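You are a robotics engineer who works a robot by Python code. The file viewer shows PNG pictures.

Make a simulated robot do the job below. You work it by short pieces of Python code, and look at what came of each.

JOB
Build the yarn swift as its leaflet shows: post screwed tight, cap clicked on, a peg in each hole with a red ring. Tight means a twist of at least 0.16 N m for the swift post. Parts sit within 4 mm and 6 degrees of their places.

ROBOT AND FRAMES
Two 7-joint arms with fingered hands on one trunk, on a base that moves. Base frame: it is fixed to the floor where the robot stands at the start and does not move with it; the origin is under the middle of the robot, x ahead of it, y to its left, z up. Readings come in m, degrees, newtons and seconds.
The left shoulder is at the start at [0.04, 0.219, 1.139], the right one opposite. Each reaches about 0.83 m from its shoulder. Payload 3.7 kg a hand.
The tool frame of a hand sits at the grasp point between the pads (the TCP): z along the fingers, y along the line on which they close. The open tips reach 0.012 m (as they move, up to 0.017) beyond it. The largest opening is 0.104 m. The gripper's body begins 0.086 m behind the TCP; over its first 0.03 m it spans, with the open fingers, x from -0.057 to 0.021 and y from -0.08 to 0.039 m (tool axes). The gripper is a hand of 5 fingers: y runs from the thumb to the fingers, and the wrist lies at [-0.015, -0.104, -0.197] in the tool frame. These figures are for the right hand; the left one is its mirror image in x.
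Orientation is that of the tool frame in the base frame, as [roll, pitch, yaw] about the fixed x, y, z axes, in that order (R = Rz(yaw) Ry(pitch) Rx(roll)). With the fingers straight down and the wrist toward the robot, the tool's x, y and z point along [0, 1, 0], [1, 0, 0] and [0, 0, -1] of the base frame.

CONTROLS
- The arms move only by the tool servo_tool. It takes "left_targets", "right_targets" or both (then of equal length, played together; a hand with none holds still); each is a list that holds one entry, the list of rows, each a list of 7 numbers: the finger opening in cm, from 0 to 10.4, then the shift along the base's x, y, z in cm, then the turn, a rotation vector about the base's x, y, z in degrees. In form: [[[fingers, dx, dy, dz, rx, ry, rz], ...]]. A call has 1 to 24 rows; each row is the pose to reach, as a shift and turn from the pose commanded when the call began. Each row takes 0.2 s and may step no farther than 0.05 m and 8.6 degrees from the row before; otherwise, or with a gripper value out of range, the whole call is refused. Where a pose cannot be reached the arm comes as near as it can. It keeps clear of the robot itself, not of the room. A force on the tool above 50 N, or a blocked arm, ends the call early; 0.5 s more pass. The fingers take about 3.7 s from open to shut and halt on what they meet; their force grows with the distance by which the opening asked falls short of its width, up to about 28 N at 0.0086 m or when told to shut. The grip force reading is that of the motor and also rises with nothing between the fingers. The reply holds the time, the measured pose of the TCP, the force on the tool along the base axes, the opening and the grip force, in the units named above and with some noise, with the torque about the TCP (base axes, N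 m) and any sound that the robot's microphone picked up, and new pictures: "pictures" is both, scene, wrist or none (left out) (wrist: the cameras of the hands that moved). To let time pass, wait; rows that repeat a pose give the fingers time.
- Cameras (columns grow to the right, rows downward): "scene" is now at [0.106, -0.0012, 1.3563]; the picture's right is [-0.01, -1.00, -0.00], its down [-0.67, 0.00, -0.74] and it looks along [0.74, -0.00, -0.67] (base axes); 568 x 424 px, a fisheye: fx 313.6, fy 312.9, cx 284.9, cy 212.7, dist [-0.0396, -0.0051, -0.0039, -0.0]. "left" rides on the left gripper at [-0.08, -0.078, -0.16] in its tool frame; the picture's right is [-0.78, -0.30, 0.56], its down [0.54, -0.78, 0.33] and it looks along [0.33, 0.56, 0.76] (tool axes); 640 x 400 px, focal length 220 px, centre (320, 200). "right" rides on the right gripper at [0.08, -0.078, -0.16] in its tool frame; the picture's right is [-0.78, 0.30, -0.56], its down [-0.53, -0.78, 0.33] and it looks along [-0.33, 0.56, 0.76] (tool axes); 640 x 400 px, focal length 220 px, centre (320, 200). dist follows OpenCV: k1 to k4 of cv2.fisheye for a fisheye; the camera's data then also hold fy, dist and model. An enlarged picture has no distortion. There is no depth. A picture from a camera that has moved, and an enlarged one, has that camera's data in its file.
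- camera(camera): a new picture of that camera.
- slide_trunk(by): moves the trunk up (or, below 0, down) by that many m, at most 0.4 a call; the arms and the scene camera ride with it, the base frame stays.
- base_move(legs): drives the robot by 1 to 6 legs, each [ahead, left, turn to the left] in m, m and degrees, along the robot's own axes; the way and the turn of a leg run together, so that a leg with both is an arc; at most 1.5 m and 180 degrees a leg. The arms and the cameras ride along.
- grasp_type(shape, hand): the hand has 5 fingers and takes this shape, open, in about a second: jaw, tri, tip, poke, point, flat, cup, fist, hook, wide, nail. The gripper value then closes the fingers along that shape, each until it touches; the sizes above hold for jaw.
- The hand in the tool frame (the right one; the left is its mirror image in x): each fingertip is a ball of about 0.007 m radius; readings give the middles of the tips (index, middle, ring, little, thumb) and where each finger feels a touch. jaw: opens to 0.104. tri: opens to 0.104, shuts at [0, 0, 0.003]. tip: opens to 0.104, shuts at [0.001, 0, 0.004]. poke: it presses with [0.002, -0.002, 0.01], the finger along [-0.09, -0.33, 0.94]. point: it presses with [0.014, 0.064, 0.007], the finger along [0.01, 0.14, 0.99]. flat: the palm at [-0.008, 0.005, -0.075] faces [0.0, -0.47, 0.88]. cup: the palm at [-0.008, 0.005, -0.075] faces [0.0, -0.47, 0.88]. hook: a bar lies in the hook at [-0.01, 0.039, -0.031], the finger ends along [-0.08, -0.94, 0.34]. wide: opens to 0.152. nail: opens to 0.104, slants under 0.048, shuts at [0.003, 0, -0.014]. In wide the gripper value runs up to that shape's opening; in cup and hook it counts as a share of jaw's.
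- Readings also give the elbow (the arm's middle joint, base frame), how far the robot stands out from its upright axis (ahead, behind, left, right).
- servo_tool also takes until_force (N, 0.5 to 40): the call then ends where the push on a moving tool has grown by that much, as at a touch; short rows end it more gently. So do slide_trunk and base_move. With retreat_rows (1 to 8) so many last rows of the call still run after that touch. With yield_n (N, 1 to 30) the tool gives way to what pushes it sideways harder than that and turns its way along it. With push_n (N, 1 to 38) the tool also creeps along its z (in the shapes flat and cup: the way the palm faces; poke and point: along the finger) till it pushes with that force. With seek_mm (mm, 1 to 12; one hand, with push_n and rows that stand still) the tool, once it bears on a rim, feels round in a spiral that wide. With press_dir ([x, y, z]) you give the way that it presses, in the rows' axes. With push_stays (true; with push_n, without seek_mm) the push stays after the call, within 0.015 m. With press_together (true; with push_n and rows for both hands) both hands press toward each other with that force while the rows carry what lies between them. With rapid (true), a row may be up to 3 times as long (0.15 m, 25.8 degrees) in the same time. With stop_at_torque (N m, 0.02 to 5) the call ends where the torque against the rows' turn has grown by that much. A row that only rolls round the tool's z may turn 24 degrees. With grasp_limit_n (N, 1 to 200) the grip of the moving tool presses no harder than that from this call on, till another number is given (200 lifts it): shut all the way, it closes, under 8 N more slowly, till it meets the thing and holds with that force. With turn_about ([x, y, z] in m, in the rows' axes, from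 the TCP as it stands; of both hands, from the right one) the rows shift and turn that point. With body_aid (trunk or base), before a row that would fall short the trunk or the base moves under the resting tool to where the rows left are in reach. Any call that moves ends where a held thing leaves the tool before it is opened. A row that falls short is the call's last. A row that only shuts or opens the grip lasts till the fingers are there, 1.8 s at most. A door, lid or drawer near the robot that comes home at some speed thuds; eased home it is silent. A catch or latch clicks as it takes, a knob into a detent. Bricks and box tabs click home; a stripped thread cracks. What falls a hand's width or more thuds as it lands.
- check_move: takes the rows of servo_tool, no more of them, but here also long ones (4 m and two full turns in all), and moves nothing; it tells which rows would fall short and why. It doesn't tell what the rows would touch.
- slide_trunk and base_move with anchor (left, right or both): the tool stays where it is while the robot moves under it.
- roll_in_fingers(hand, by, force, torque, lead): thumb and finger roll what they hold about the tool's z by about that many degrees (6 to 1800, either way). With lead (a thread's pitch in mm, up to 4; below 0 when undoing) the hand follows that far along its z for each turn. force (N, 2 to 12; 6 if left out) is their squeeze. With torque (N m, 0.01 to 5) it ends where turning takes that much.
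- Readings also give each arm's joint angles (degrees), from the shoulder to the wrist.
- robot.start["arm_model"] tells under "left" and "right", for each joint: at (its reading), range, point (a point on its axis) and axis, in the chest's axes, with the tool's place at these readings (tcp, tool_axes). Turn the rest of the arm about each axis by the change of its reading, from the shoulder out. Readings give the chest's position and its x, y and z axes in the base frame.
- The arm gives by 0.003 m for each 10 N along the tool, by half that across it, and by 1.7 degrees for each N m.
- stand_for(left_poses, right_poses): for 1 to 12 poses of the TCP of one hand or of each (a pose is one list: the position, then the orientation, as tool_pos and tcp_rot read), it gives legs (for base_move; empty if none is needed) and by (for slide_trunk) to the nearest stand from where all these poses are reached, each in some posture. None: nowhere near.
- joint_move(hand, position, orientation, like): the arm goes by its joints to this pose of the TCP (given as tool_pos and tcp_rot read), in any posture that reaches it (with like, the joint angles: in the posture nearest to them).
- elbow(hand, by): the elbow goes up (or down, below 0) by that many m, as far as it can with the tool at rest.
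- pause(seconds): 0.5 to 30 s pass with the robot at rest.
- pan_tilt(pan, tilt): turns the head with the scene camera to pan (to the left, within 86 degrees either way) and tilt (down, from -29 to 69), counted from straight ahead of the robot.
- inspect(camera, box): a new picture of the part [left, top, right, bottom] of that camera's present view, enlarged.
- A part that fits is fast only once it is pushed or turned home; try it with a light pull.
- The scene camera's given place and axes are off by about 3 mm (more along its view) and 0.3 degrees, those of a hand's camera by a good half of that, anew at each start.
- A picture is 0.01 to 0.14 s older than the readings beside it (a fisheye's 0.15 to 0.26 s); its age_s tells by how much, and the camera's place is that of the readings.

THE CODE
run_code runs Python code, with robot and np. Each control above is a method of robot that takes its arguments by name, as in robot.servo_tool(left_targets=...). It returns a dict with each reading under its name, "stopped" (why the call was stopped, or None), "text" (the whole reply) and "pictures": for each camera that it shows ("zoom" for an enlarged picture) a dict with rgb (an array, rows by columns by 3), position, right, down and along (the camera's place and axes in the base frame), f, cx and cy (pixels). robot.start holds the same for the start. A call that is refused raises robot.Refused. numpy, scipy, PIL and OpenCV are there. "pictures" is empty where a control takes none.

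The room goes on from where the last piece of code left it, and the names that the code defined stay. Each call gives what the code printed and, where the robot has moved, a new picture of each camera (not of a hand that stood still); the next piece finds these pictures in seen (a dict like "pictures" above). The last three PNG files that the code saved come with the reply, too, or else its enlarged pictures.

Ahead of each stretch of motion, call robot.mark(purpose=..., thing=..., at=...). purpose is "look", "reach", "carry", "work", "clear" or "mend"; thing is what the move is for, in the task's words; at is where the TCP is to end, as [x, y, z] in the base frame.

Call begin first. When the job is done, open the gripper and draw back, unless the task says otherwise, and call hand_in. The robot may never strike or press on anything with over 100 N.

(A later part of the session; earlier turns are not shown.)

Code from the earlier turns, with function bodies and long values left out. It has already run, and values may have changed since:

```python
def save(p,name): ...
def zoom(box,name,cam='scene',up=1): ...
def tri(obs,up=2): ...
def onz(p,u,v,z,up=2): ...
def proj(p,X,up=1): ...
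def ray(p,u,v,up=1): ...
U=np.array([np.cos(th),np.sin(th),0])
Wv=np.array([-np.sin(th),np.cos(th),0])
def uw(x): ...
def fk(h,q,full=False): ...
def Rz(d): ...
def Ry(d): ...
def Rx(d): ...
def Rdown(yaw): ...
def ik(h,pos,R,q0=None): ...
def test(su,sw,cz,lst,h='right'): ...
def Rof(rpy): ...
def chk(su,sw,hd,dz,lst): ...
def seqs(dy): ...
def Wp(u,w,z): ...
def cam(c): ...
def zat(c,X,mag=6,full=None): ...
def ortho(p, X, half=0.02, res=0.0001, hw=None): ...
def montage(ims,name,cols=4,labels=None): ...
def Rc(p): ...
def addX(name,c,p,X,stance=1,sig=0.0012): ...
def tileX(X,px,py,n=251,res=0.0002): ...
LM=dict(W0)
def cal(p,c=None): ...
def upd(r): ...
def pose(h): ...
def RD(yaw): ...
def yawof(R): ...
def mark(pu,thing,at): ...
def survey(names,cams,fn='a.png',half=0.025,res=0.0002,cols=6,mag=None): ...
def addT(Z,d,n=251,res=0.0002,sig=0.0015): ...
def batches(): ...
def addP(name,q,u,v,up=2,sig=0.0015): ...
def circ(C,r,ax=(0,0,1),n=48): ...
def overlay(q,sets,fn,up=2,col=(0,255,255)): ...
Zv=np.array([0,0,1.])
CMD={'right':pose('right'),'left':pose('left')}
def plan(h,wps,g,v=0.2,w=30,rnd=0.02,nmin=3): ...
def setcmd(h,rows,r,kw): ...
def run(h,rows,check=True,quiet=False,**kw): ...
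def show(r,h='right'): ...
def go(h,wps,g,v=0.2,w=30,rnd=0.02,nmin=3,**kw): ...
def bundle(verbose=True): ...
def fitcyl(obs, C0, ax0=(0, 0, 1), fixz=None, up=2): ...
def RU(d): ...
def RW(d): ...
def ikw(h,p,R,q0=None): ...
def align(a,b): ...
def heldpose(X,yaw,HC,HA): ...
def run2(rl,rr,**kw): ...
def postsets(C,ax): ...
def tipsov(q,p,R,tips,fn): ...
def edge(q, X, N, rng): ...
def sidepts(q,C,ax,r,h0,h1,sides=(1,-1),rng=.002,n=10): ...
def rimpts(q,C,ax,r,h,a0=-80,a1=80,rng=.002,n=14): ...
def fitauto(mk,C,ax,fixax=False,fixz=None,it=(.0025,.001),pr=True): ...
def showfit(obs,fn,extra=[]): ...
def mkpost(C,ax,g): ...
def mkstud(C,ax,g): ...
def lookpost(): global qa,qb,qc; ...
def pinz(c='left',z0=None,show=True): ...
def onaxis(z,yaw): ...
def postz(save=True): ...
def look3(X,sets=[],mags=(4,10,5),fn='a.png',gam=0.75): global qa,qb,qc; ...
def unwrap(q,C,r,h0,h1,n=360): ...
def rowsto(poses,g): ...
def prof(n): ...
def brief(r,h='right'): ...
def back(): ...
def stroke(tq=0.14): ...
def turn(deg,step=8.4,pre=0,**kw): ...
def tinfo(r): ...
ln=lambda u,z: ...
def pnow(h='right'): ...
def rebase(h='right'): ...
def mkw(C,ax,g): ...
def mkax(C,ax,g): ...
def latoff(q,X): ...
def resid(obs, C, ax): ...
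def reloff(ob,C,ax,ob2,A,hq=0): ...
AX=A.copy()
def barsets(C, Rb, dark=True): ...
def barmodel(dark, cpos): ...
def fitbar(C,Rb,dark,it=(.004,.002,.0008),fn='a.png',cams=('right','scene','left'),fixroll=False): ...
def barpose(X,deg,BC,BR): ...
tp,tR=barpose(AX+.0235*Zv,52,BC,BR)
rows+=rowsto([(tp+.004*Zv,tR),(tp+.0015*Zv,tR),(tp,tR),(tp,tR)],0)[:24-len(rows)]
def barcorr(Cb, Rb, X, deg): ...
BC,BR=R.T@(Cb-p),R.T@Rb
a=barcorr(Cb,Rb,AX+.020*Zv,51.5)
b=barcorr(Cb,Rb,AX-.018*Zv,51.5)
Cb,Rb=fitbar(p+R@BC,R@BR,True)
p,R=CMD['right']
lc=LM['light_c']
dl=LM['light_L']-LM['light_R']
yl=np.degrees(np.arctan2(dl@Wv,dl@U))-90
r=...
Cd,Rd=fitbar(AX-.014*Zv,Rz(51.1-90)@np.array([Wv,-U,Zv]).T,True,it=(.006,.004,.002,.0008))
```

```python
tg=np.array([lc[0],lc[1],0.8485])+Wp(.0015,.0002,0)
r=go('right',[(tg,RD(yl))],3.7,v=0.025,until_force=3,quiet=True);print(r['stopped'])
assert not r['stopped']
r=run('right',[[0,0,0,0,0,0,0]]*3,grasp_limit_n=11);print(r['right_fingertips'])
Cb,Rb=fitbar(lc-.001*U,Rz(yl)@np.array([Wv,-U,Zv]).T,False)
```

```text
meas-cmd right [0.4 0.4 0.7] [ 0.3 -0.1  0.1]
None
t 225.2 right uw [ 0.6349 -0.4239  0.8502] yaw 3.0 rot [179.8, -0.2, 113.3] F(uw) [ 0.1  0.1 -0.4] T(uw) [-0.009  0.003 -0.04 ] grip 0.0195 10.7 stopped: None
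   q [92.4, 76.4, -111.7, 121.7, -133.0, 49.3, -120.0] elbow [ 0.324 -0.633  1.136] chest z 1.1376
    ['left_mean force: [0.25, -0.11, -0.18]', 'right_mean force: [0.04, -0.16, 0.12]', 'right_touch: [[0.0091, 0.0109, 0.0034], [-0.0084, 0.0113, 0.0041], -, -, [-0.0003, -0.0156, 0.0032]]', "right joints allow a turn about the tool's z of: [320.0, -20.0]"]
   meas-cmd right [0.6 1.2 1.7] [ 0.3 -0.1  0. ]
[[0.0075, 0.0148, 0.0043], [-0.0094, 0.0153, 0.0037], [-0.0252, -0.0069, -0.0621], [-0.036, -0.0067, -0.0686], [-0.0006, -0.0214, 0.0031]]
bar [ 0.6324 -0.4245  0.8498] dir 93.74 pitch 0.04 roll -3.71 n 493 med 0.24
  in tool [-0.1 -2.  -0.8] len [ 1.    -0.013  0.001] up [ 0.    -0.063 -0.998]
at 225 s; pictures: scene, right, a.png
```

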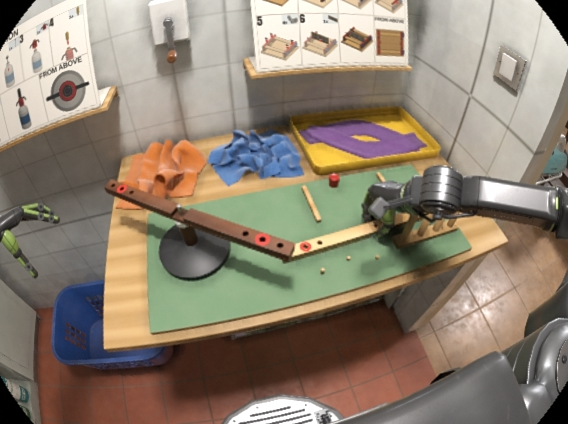

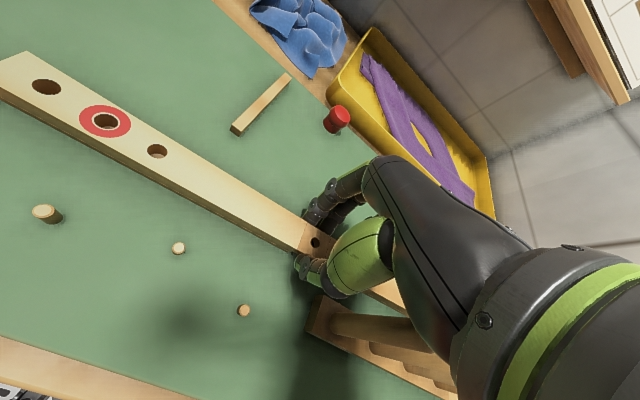

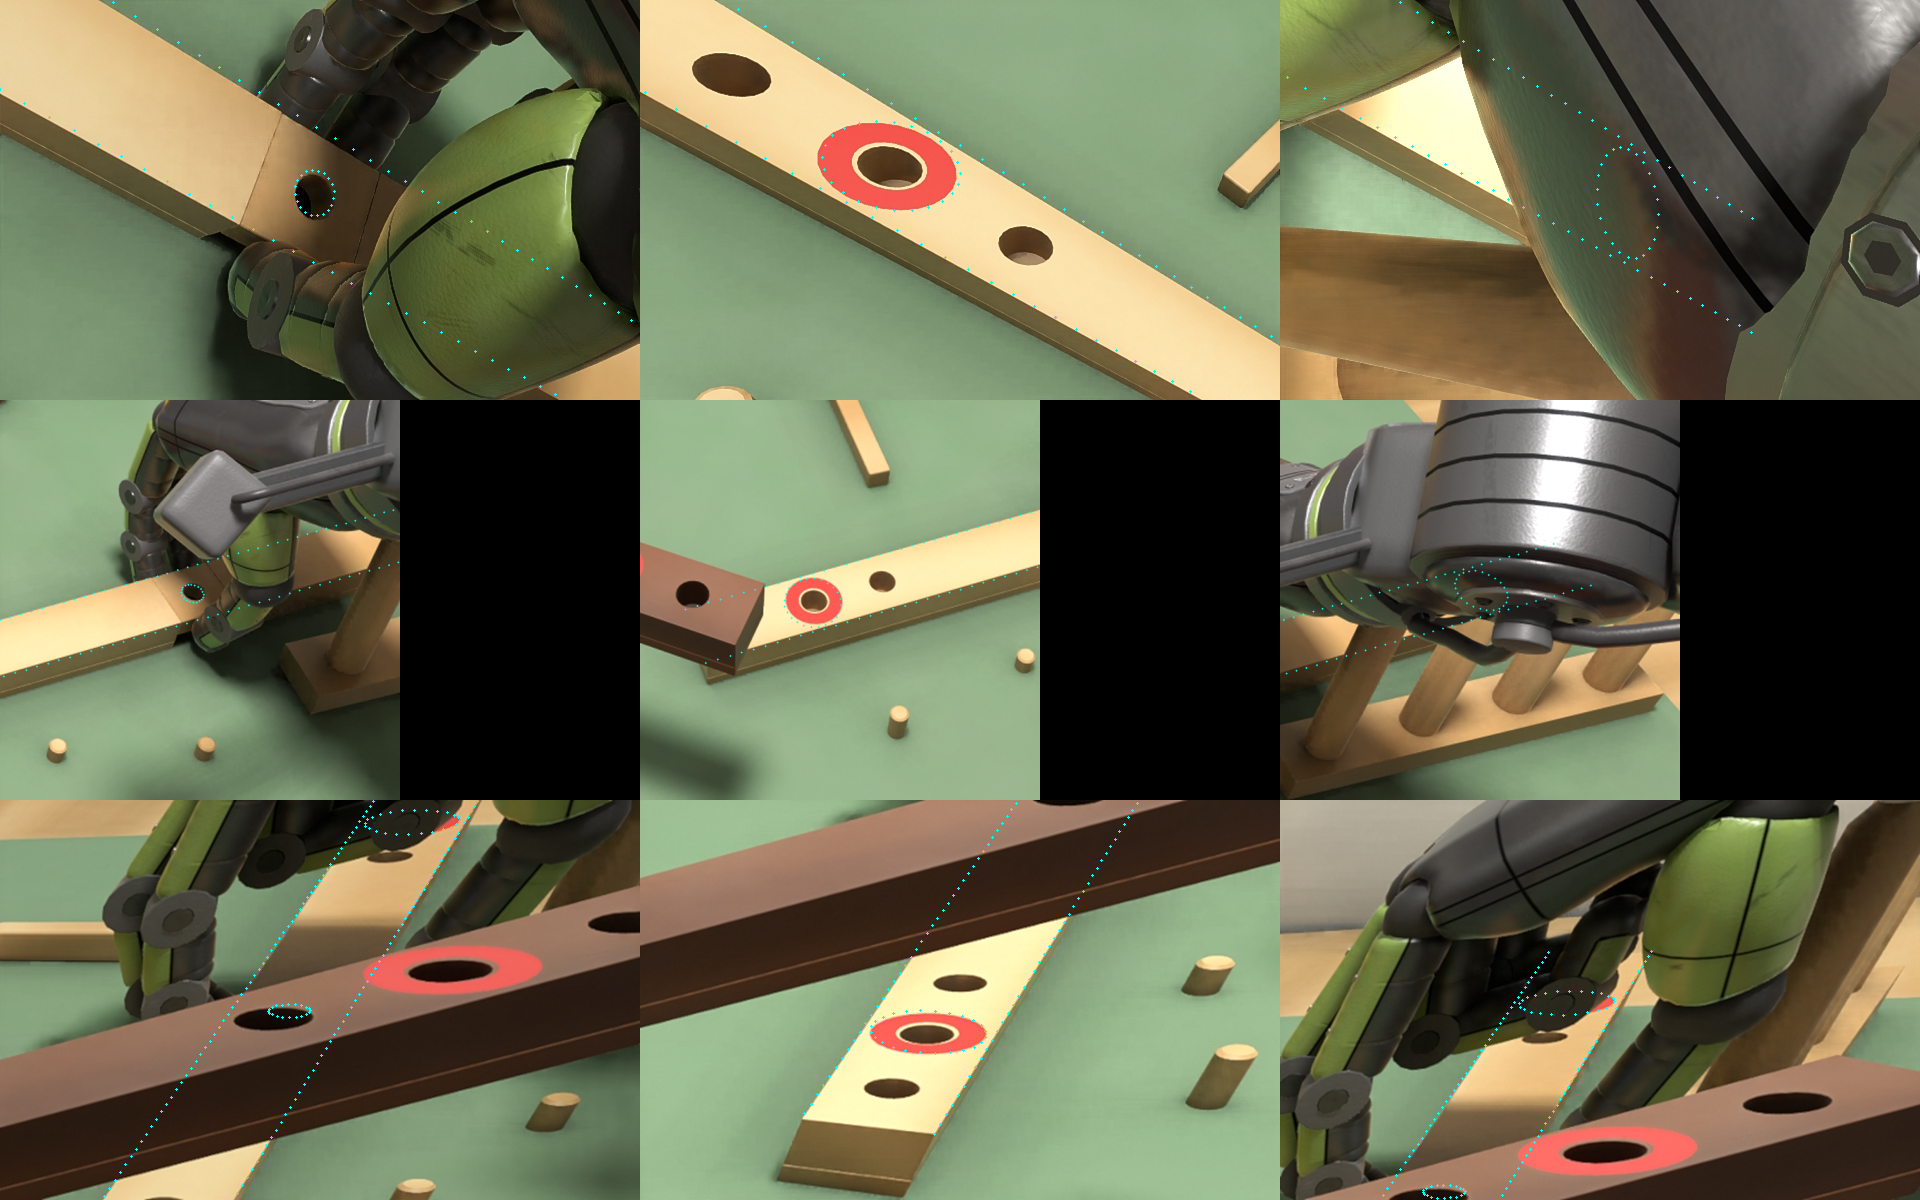

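```python
Cb,Rb=fitbar(lc,Rz(yl+.7)@np.array([Wv,-U,Zv]).T,False,fixroll=True,fn=None)
p,R=pnow();BC,BR=R.T@(Cb-p),R.T@Rb
tp,tR=barpose(AX+.015*Zv,142.55,BC,BR);p,R=CMD['right']
mark('carry','light arm',tp-.02*Zv)
rows=plan('right',[(Wp(.64,-.425,.98),R),(Wp(.648,-.385,1.005),Rz(5)@R),(tp+.024*Zv-.02*Wv,tR),(tp+.011*Zv,tR)],0,v=0.15,w=24,rnd=.012)
rows+=rowsto([(tp+.006*Zv,tR),(tp+.0025*Zv,tR),(tp+.0005*Zv,tR),(tp,tR)],0);print(len(rows))
r=run('right',rows);print(r['right_fingertips'])
def fitbar2(C,Rb,dark,fn='a.png',**k):
    C,Rb=fitbar(C,Rb,dark,it=(.006,.003),fixroll=True,fn=None,**k);return fitbar(C,Rb,dark,it=(.0012,.0008),fn=fn,**k)
p,R=pnow();Cb,Rb=fitbar2(p+R@BC,R@BR,False);print(uw(p-CMD['right'][0])*1000)
Cd,Rd=fitbar(Cd,Rd,True,it=(.002,.0008),fn='b.png')
```

```text
bar [ 0.6324 -0.4246  0.8507] dir 93.73 pitch -0.03 roll -0.01 n 546 med 0.17
  in tool [-0.3 -2.  -1.7] len [ 1.    -0.013  0.002] up [ 0.002  0.001 -1.   ]
25
Traceback (most recent call last):
  File "code61", line 8, in <module>
    r=run('right',rows);print(r['right_fingertips'])
  File "code19", line 25, in run
    assert len(rows)<=24,len(rows)
           ^^^^^^^^^^^^^
AssertionError: 25
at 225 s; pictures: 715_zoom.png, 716_zoom.png, 717_zoom.png
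```

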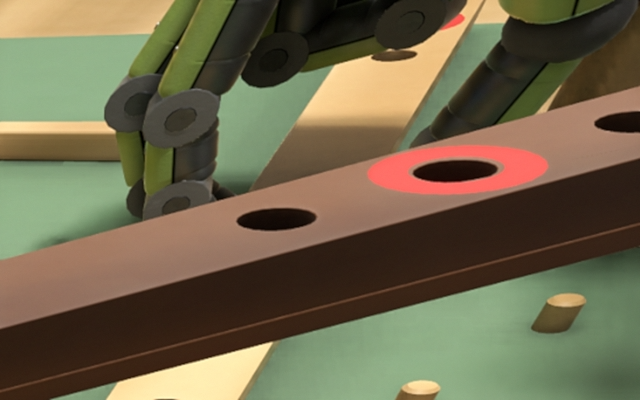

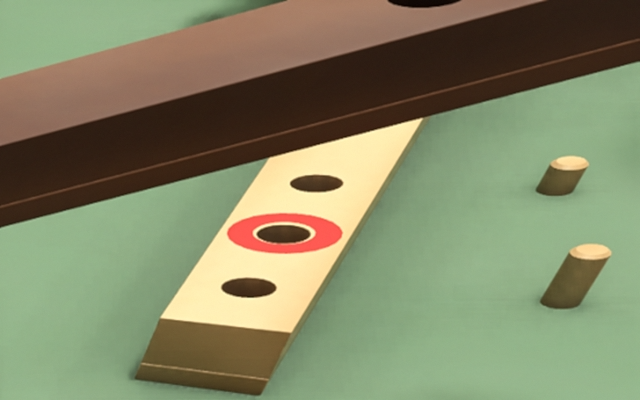

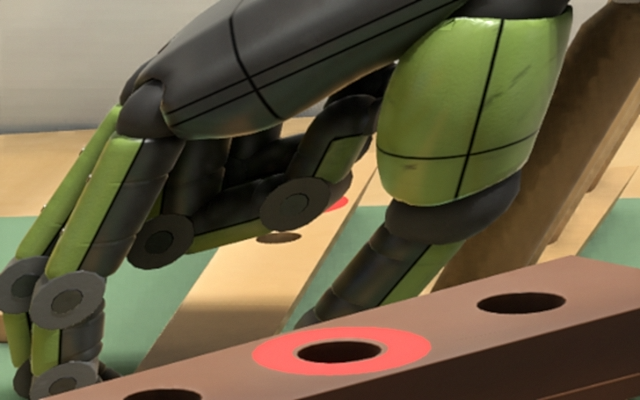

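```python
rows=rows[:20]+rows[21:]
r=run('right',rows);print(r['right_fingertips'])
def fitbar2(C,Rb,dark,fn='a.png',**k):
    C,Rb=fitbar(C,Rb,dark,it=(.006,.003),fixroll=True,fn=None,**k);return fitbar(C,Rb,dark,it=(.0012,.0008),fn=fn,**k)
p,R=pnow();Cb,Rb=fitbar2(p+R@BC,R@BR,False);print(uw(p-CMD['right'][0])*1000)
Cd,Rd=fitbar(Cd,Rd,True,it=(.002,.0008),fn='b.png')
```

```text
t 230.3 right uw [ 0.6853 -0.0477  0.9795] yaw 51.8 rot [179.7, -0.4, 162.1] F(uw) [-0.5 -0.  -0.8] T(uw) [-0.05   0.008 -0.01 ] grip 0.0194 10.9 stopped: None
   q [100.5, 19.4, -95.7, 94.7, -96.8, 52.8, -151.5] elbow [ 0.532 -0.418  1.189] chest z 1.1362
    ['right_touch: [[0.0096, 0.0113, 0.0035], [-0.0088, 0.0106, 0.0038], -, -, [0.0007, -0.0147, 0.0028]]', "right joints allow a turn about the tool's z of: [140.0, -10.0]"]
   meas-cmd right [1.  0.2 0. ] [ 0.3  0.2 -0. ]
[[0.0092, 0.0163, 0.004], [-0.0094, 0.0153, 0.0037], [-0.0253, -0.0037, -0.0662], [-0.0375, -0.0067, -0.0706], [0.0009, -0.0197, 0.004]]
bar [ 0.6841 -0.0485  0.9814] dir 141.46 pitch 0.85 roll -0.09 n 671 med 0.25
  in tool [-0.5 -2.5 -1.2] len [ 1.     0.008 -0.009] up [-0.009  0.001 -1.   ]
bar [ 0.6842 -0.0486  0.9814] dir 141.47 pitch 0.83 roll 0.85 n 636 med 0.12
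  in tool [-0.7 -2.5 -1.2] len [ 1.     0.008 -0.008] up [-0.008  0.018 -1.   ]
[0.8847 1.7474 0.7253]
bar [ 0.6823 -0.0503  0.953 ] dir 52.55 pitch 0.09 roll -0.09 n 454 med 0.13
  in tool [-0.4 -5.2 27.2] len [0.011 1.    0.002] up [ 0.008  0.002 -1.   ]
at 230 s; pictures: scene, right, a.png, b.png
```

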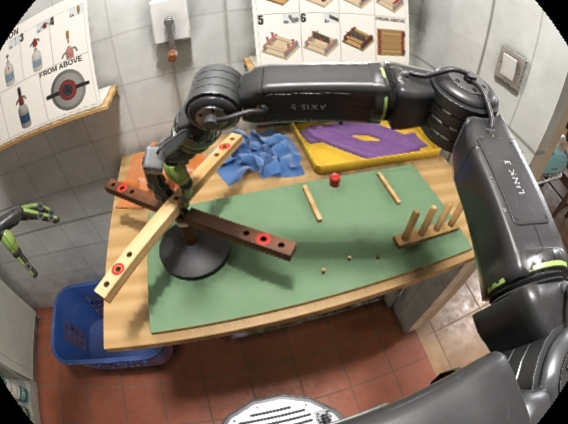

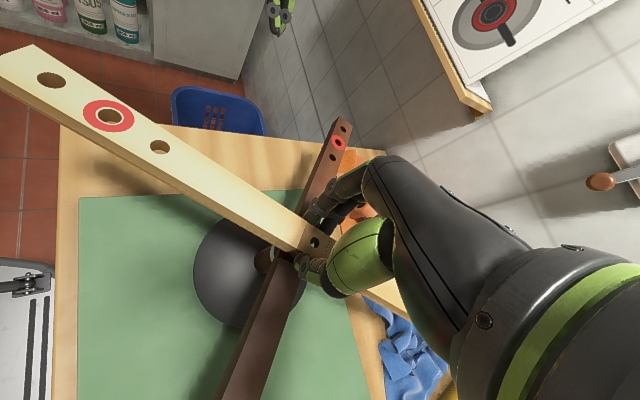

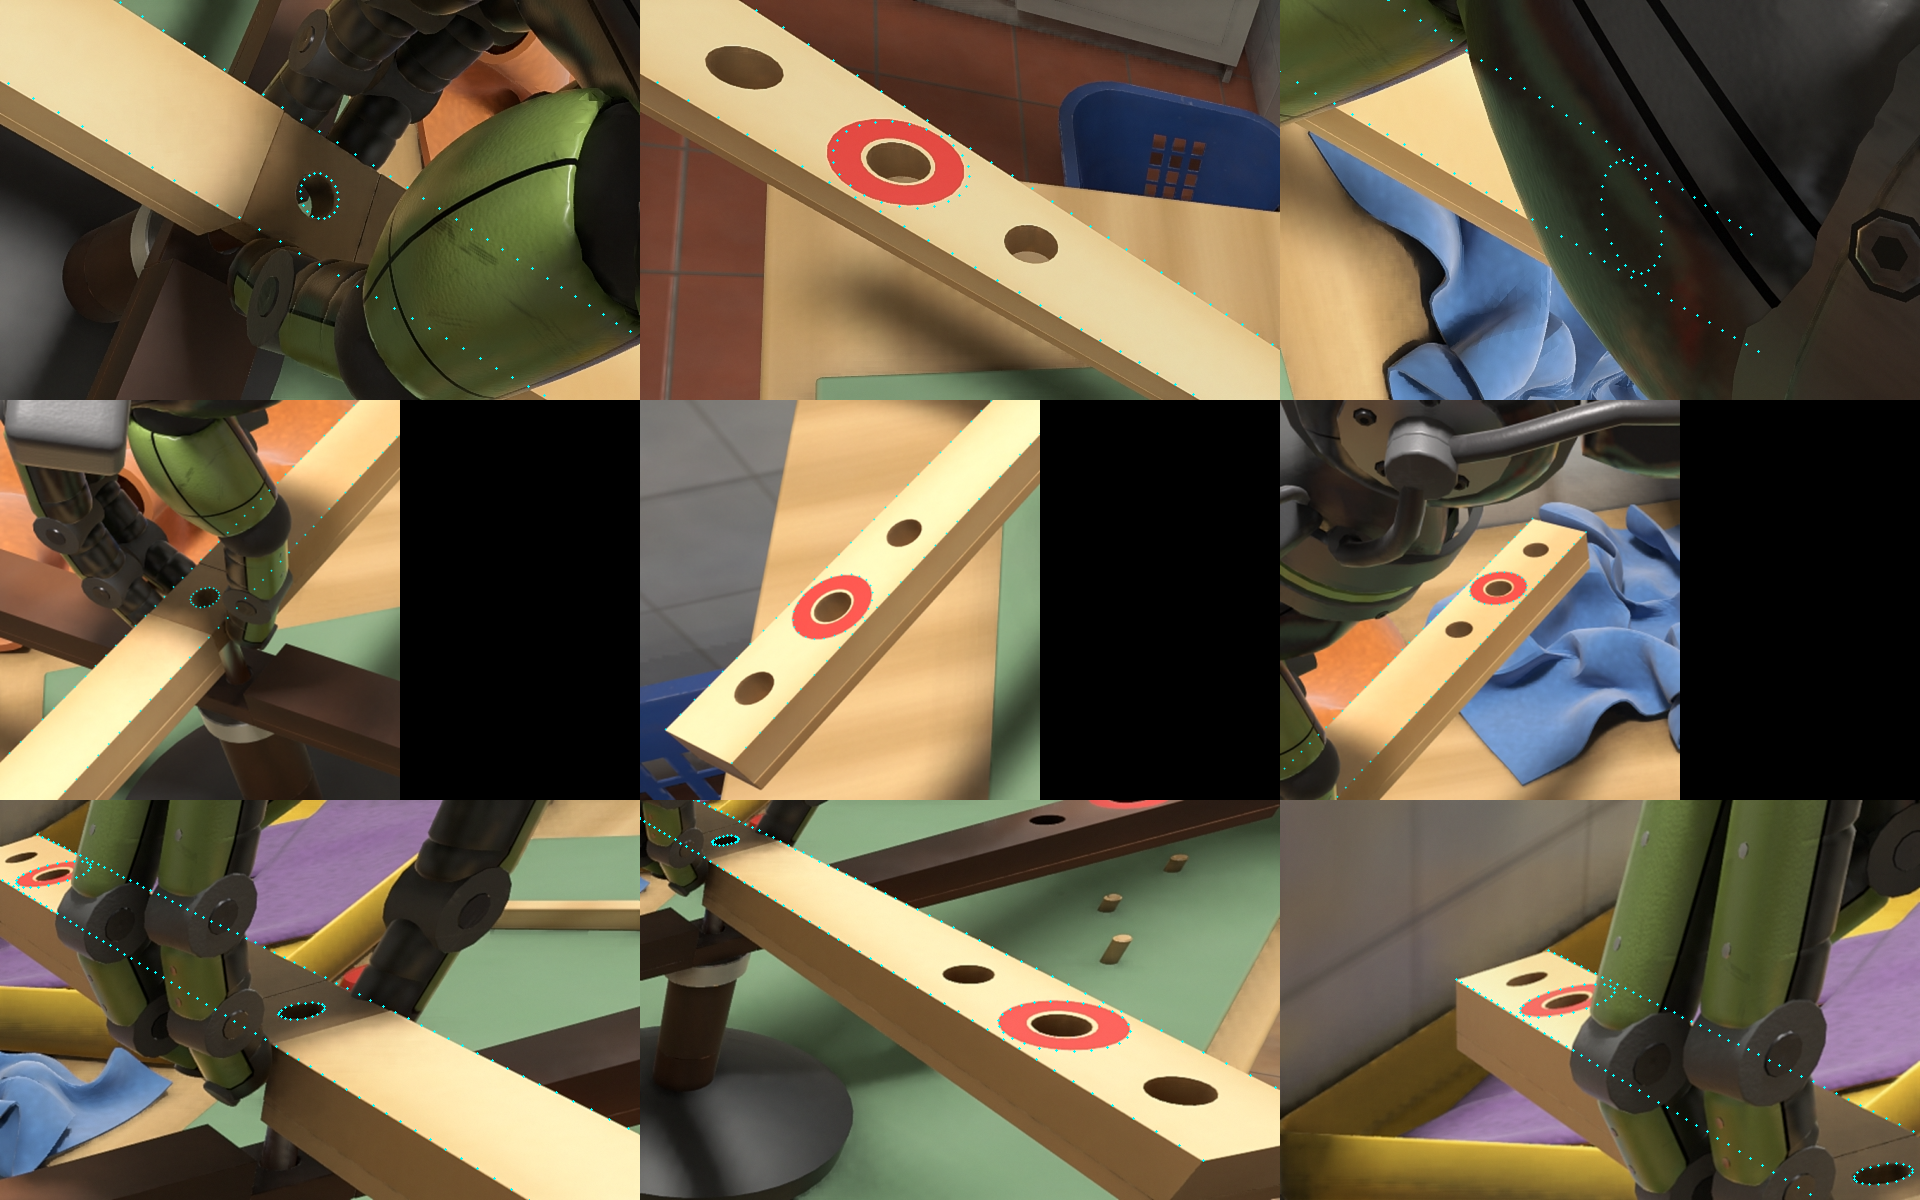

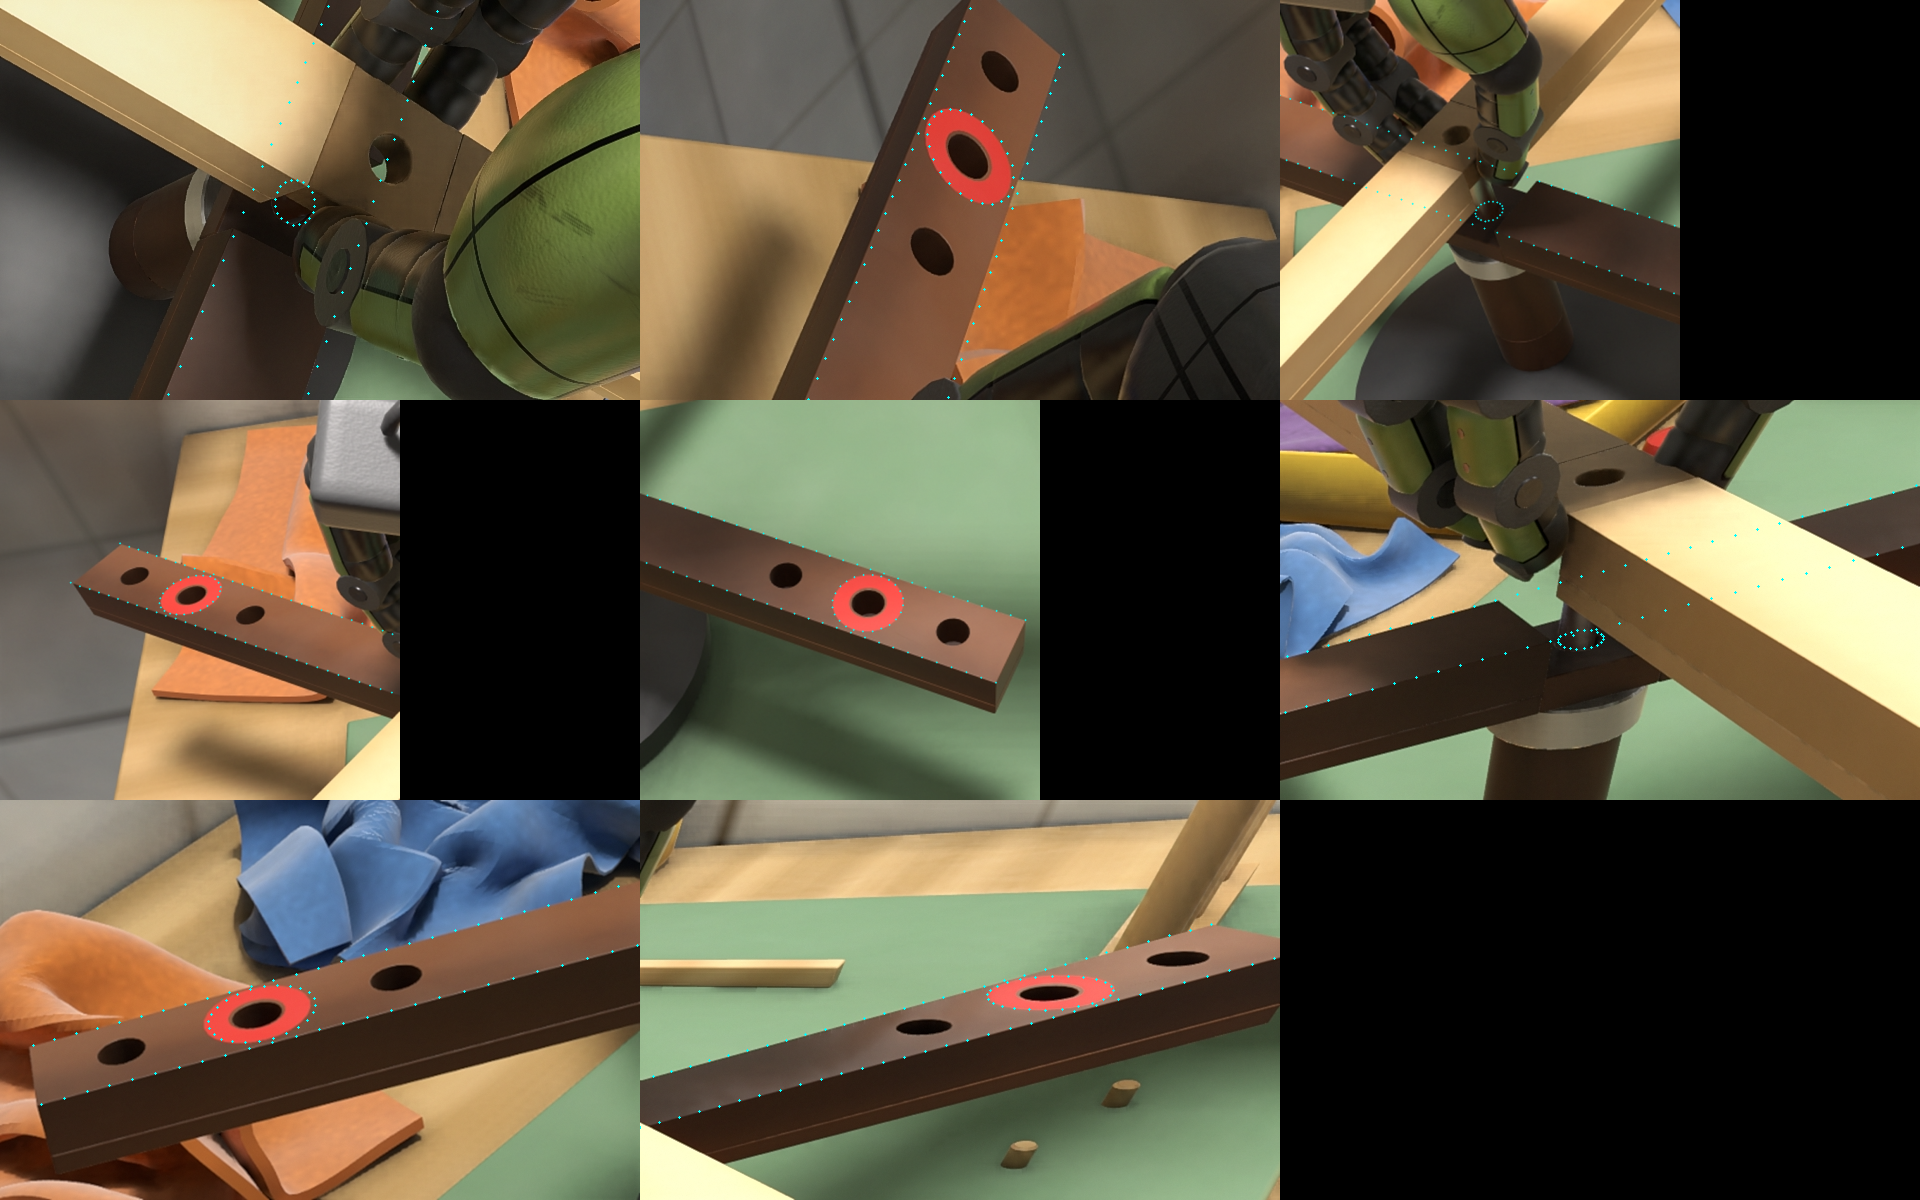

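```python
p,R=pnow();BC,BR=R.T@(Cb-p),R.T@Rb
X=Wp(.6828,-.0494,0)
a=barcorr(Cb,Rb,X+.978*Zv,142.55);b=barcorr(Cb,Rb,X+.957*Zv,142.55)
r=go('right',[a,b],0,v=0.012,w=3,rnd=0,until_force=4);print(r['right_fingertips'])
p,R=pnow();Cb,Rb=fitbar2(p+R@BC,R@BR,False,fn=None)
Cd,Rd=fitbar(Cd,Rd,True,it=(.004,.002,.0008),fn=None)
look3(AX-.01*Zv,[],mags=(5,12,8),gam=.6)
```

```text
t 232.9 right uw [ 0.6843 -0.048   0.9642] yaw 52.9 rot [178.8, 0.6, 163.2] F(uw) [-0.4  1.   0.2] T(uw) [-0.032  0.001 -0.04 ] grip 0.019 11.2 stopped: stopped in row 11 (right hand): the force on the tool changed by as much as was asked; the commanded pose now lies on the row's line, as far along as the tool got
   q [99.3, 19.8, -97.1, 96.1, -99.9, 50.8, -150.7] elbow [ 0.534 -0.423  1.184] chest z 1.1359
    ['right_touch: [[0.0093, 0.0092, 0.0036], [-0.0087, 0.011, 0.0044], -, -, [-0.0001, -0.0169, 0.0036]]', "right joints allow a turn about the tool's z of: [140.0, -10.0]", "stopped in row 11 (right hand): the force on the tool changed by as much as was asked; the commanded pose now lies on the row's line, as far along as the tool got"]
[[0.0093, 0.0143, 0.0035], [-0.0094, 0.0153, 0.0037], [-0.0253, -0.0037, -0.0662], [-0.0375, -0.0067, -0.0706], [0.0006, -0.0206, 0.0033]]
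bar [ 0.6833 -0.0495  0.9657] dir 143.95 pitch -0.07 roll 0.11 n 640 med 0.42
  in tool [ 0.2 -1.  -0.9] len [ 1.    -0.019 -0.012] up [-0.012  0.018 -1.   ]
bar [ 0.6834 -0.0493  0.9659] dir 143.95 pitch -0.03 roll -0.28 n 572 med 0.11
  in tool [ 0.2 -0.8 -1. ] len [ 1.    -0.019 -0.013] up [-0.013  0.011 -1.   ]
bar [ 0.6829 -0.0501  0.9528] dir 52.25 pitch 0.24 roll -0.34 n 439 med 0.14
  in tool [ 0.2 -2.  12.1] len [-0.011  1.     0.012] up [-0.007  0.012 -1.   ]
at 233 s; pictures: scene, right, a.png
```

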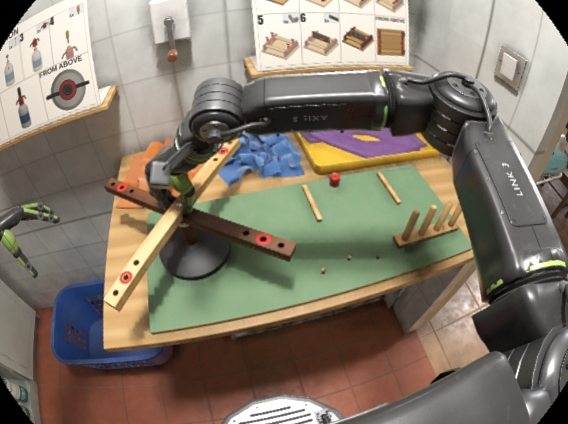

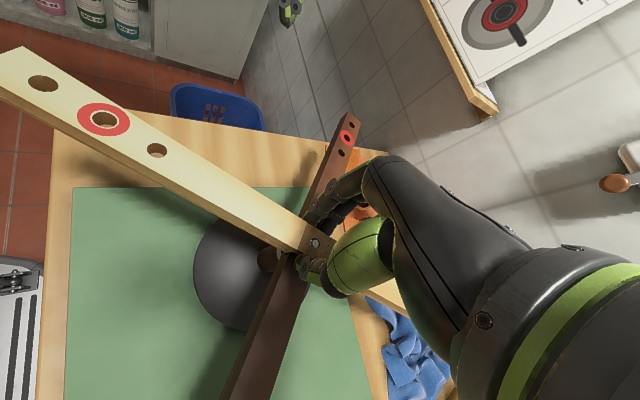

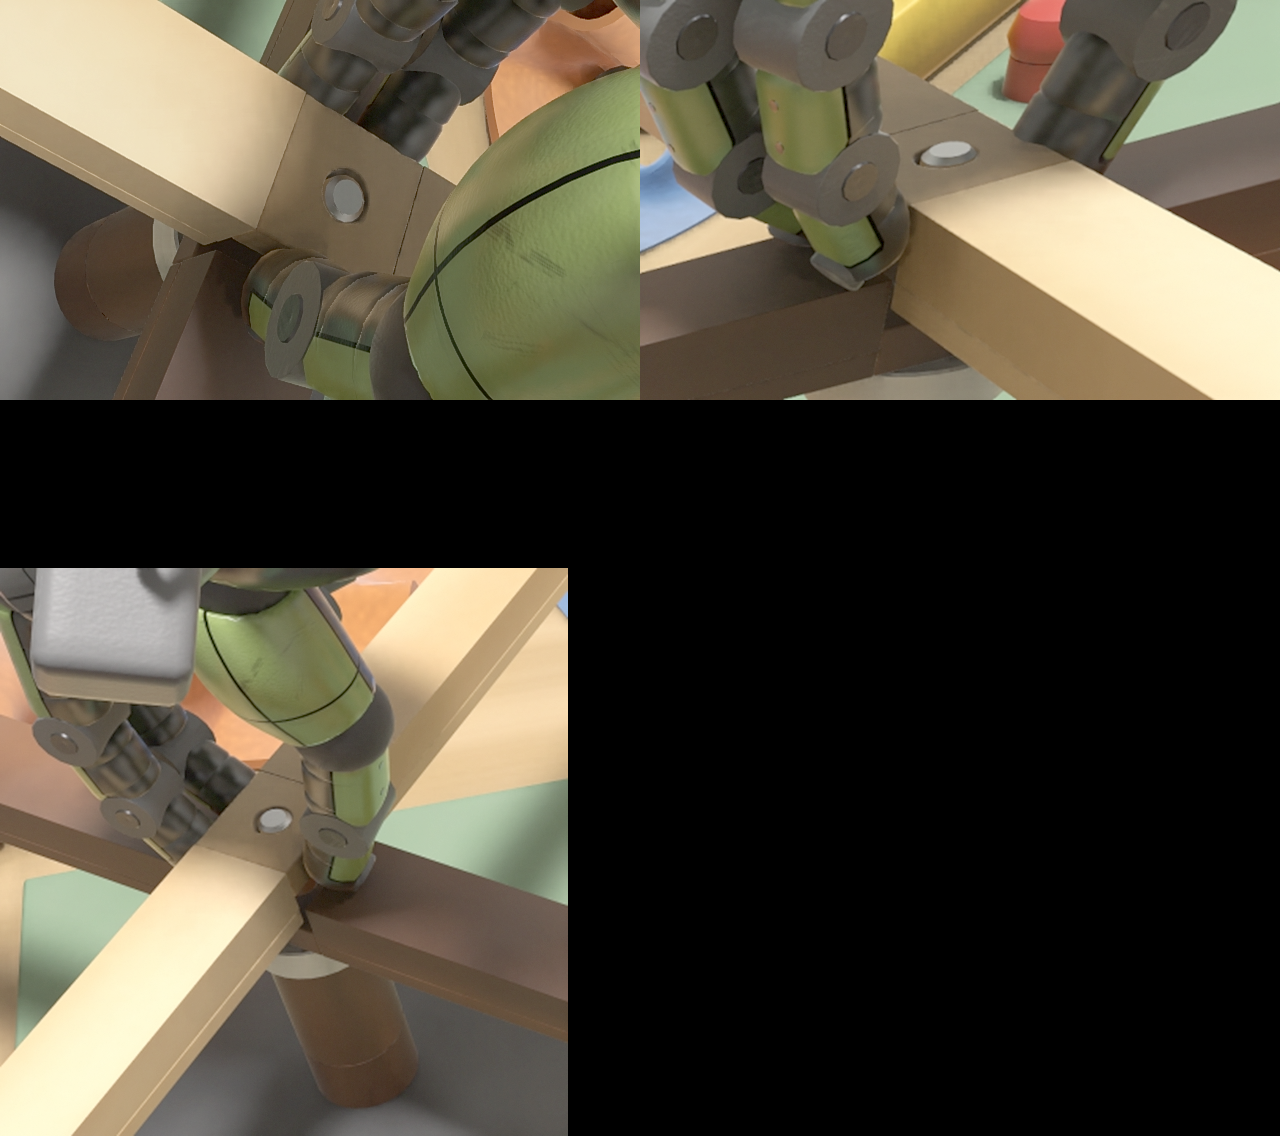

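```python
sh=Wp(-.03,-.05,.03)
r=run('right',[[0,*map(float,sh),0,0,-1.5],[0,*map(float,sh),0,0,-1.5],[3.6,*map(float,sh),0,0,-1.5]])
look3(AX-.01*Zv,[],mags=(5,12,8),gam=.6)
```

```text
t 234.6 right uw [ 0.6838 -0.0477  0.9646] yaw 51.5 rot [178.8, 0.4, 161.8] F(uw) [ 0.7 -1.2  0.3] T(uw) [0.029 0.021 0.   ] grip 0.0374 0.0 stopped: None
   q [99.5, 19.8, -97.2, 96.6, -101.1, 50.9, -148.4] elbow [ 0.534 -0.423  1.184] chest z 1.1359
    ['left_mean force: [0.07, 0.01, 0.13]', 'right_mean force: [-0.04, -0.02, -0.19]', 'right_touch: [-, -, -, -, [0.0036, -0.0301, 0.0122]]', "right joints allow a turn about the tool's z of: [140.0, -10.0]"]
   meas-cmd right [-0.1  0.8  0.1] [0.1 0.2 0.1]
at 235 s; pictures: scene, right, a.png
```

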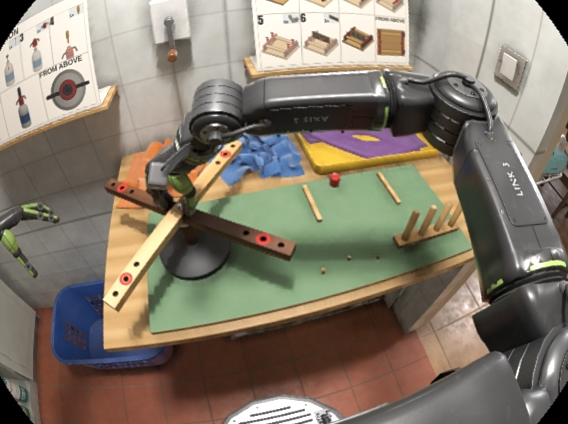

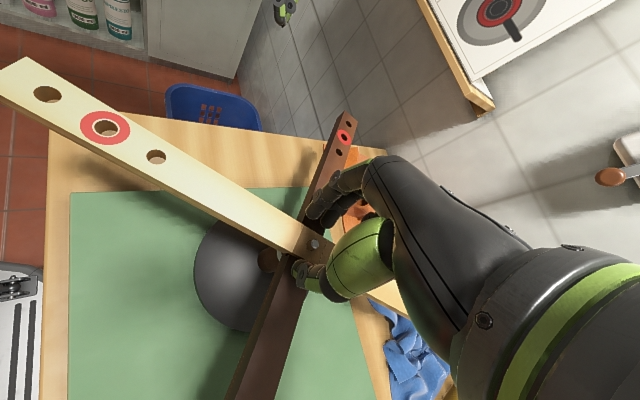

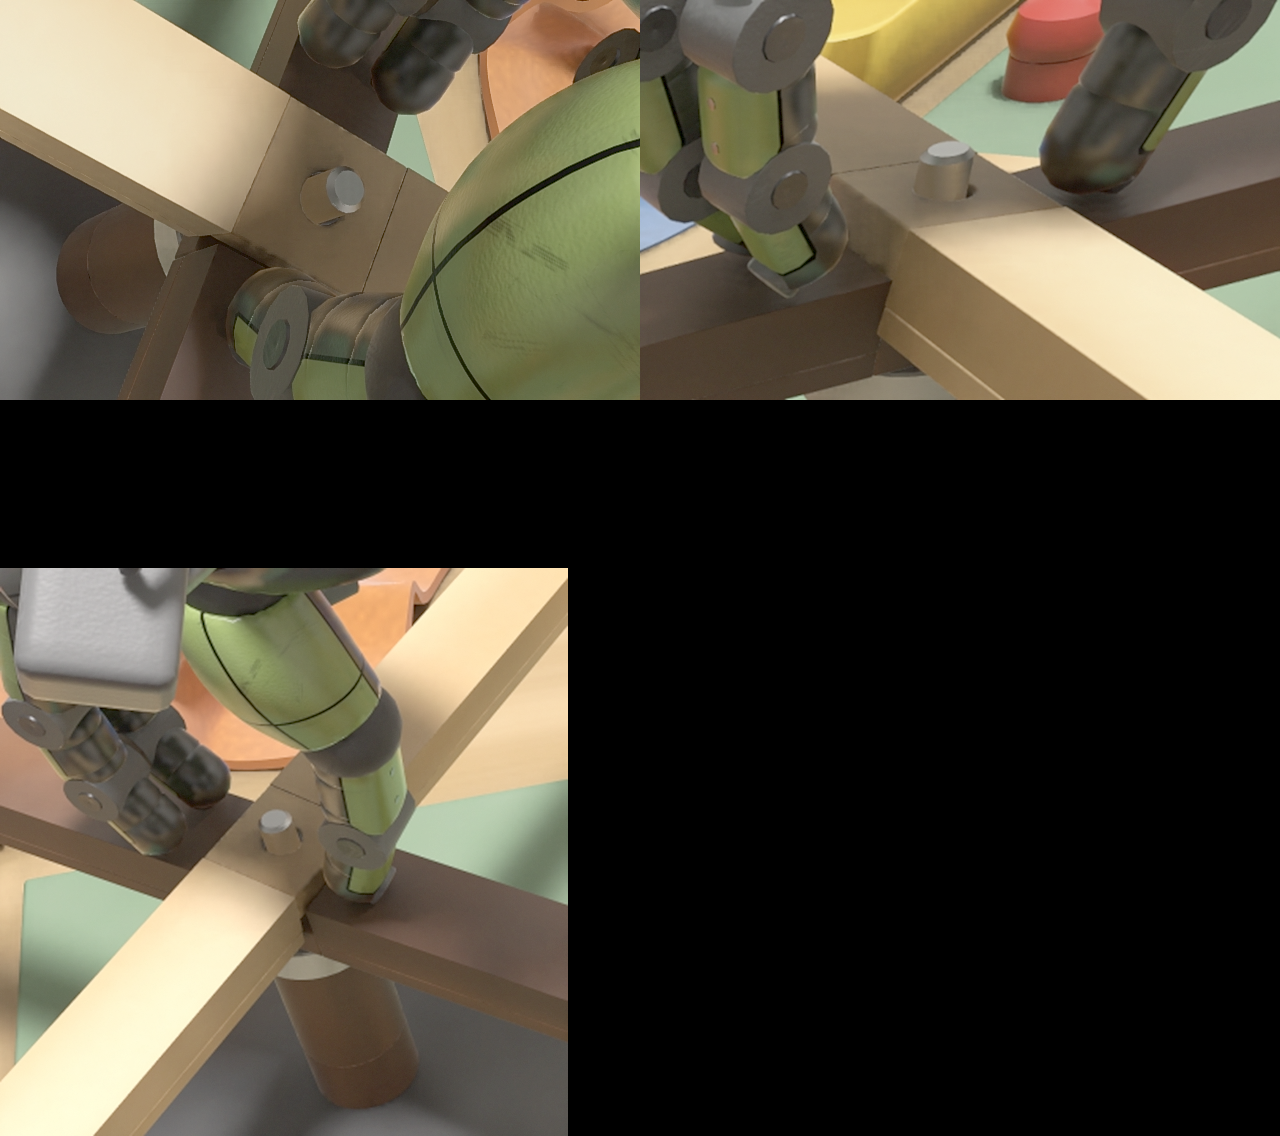

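```python
Cb,Rb=fitbar2(Cb-.005*Zv,Rb,False,fn='b.png')
Cd,Rd=fitbar(Cd,Rd,True,it=(.004,.002,.0008),fn=None)
print('light rel dark',Rd.T@(Cb-Cd)*1000)
q=cal(zat('right',AX-.006*Zv,8));q2=cal(zat('left',AX-.006*Zv,12));q3=cal(zat('scene',AX-.006*Zv,20))
montage([np.clip(255*(ortho(x,Cb,.025,.0001)[0]/255.)**.6,0,255).astype(np.uint8) for x in(q,q2,q3)],'a.png',3)
```

```text
bar [ 0.6829 -0.0492  0.9598] dir 142.80 pitch 0.04 roll -0.30 n 607 med 1.01
  in tool [-0.8 -2.6  5.6] len [ 1.    -0.021 -0.011] up [-0.011  0.016 -1.   ]
bar [ 0.6824 -0.05    0.9597] dir 142.40 pitch -0.08 roll -7.11 n 595 med 0.13
  in tool [-0.9 -3.5  5.8] len [ 1.    -0.014 -0.009] up [-0.01  -0.103 -0.995]
bar [ 0.6823 -0.0502  0.9529] dir 52.47 pitch 0.02 roll -0.21 n 437 med 0.12
  in tool [-0.9 -3.8 12.5] len [0.015 1.    0.02 ] up [-0.007  0.02  -1.   ]
light rel dark [0.1981 0.053  6.7465]
at 235 s; pictures: b.png, a.png
```

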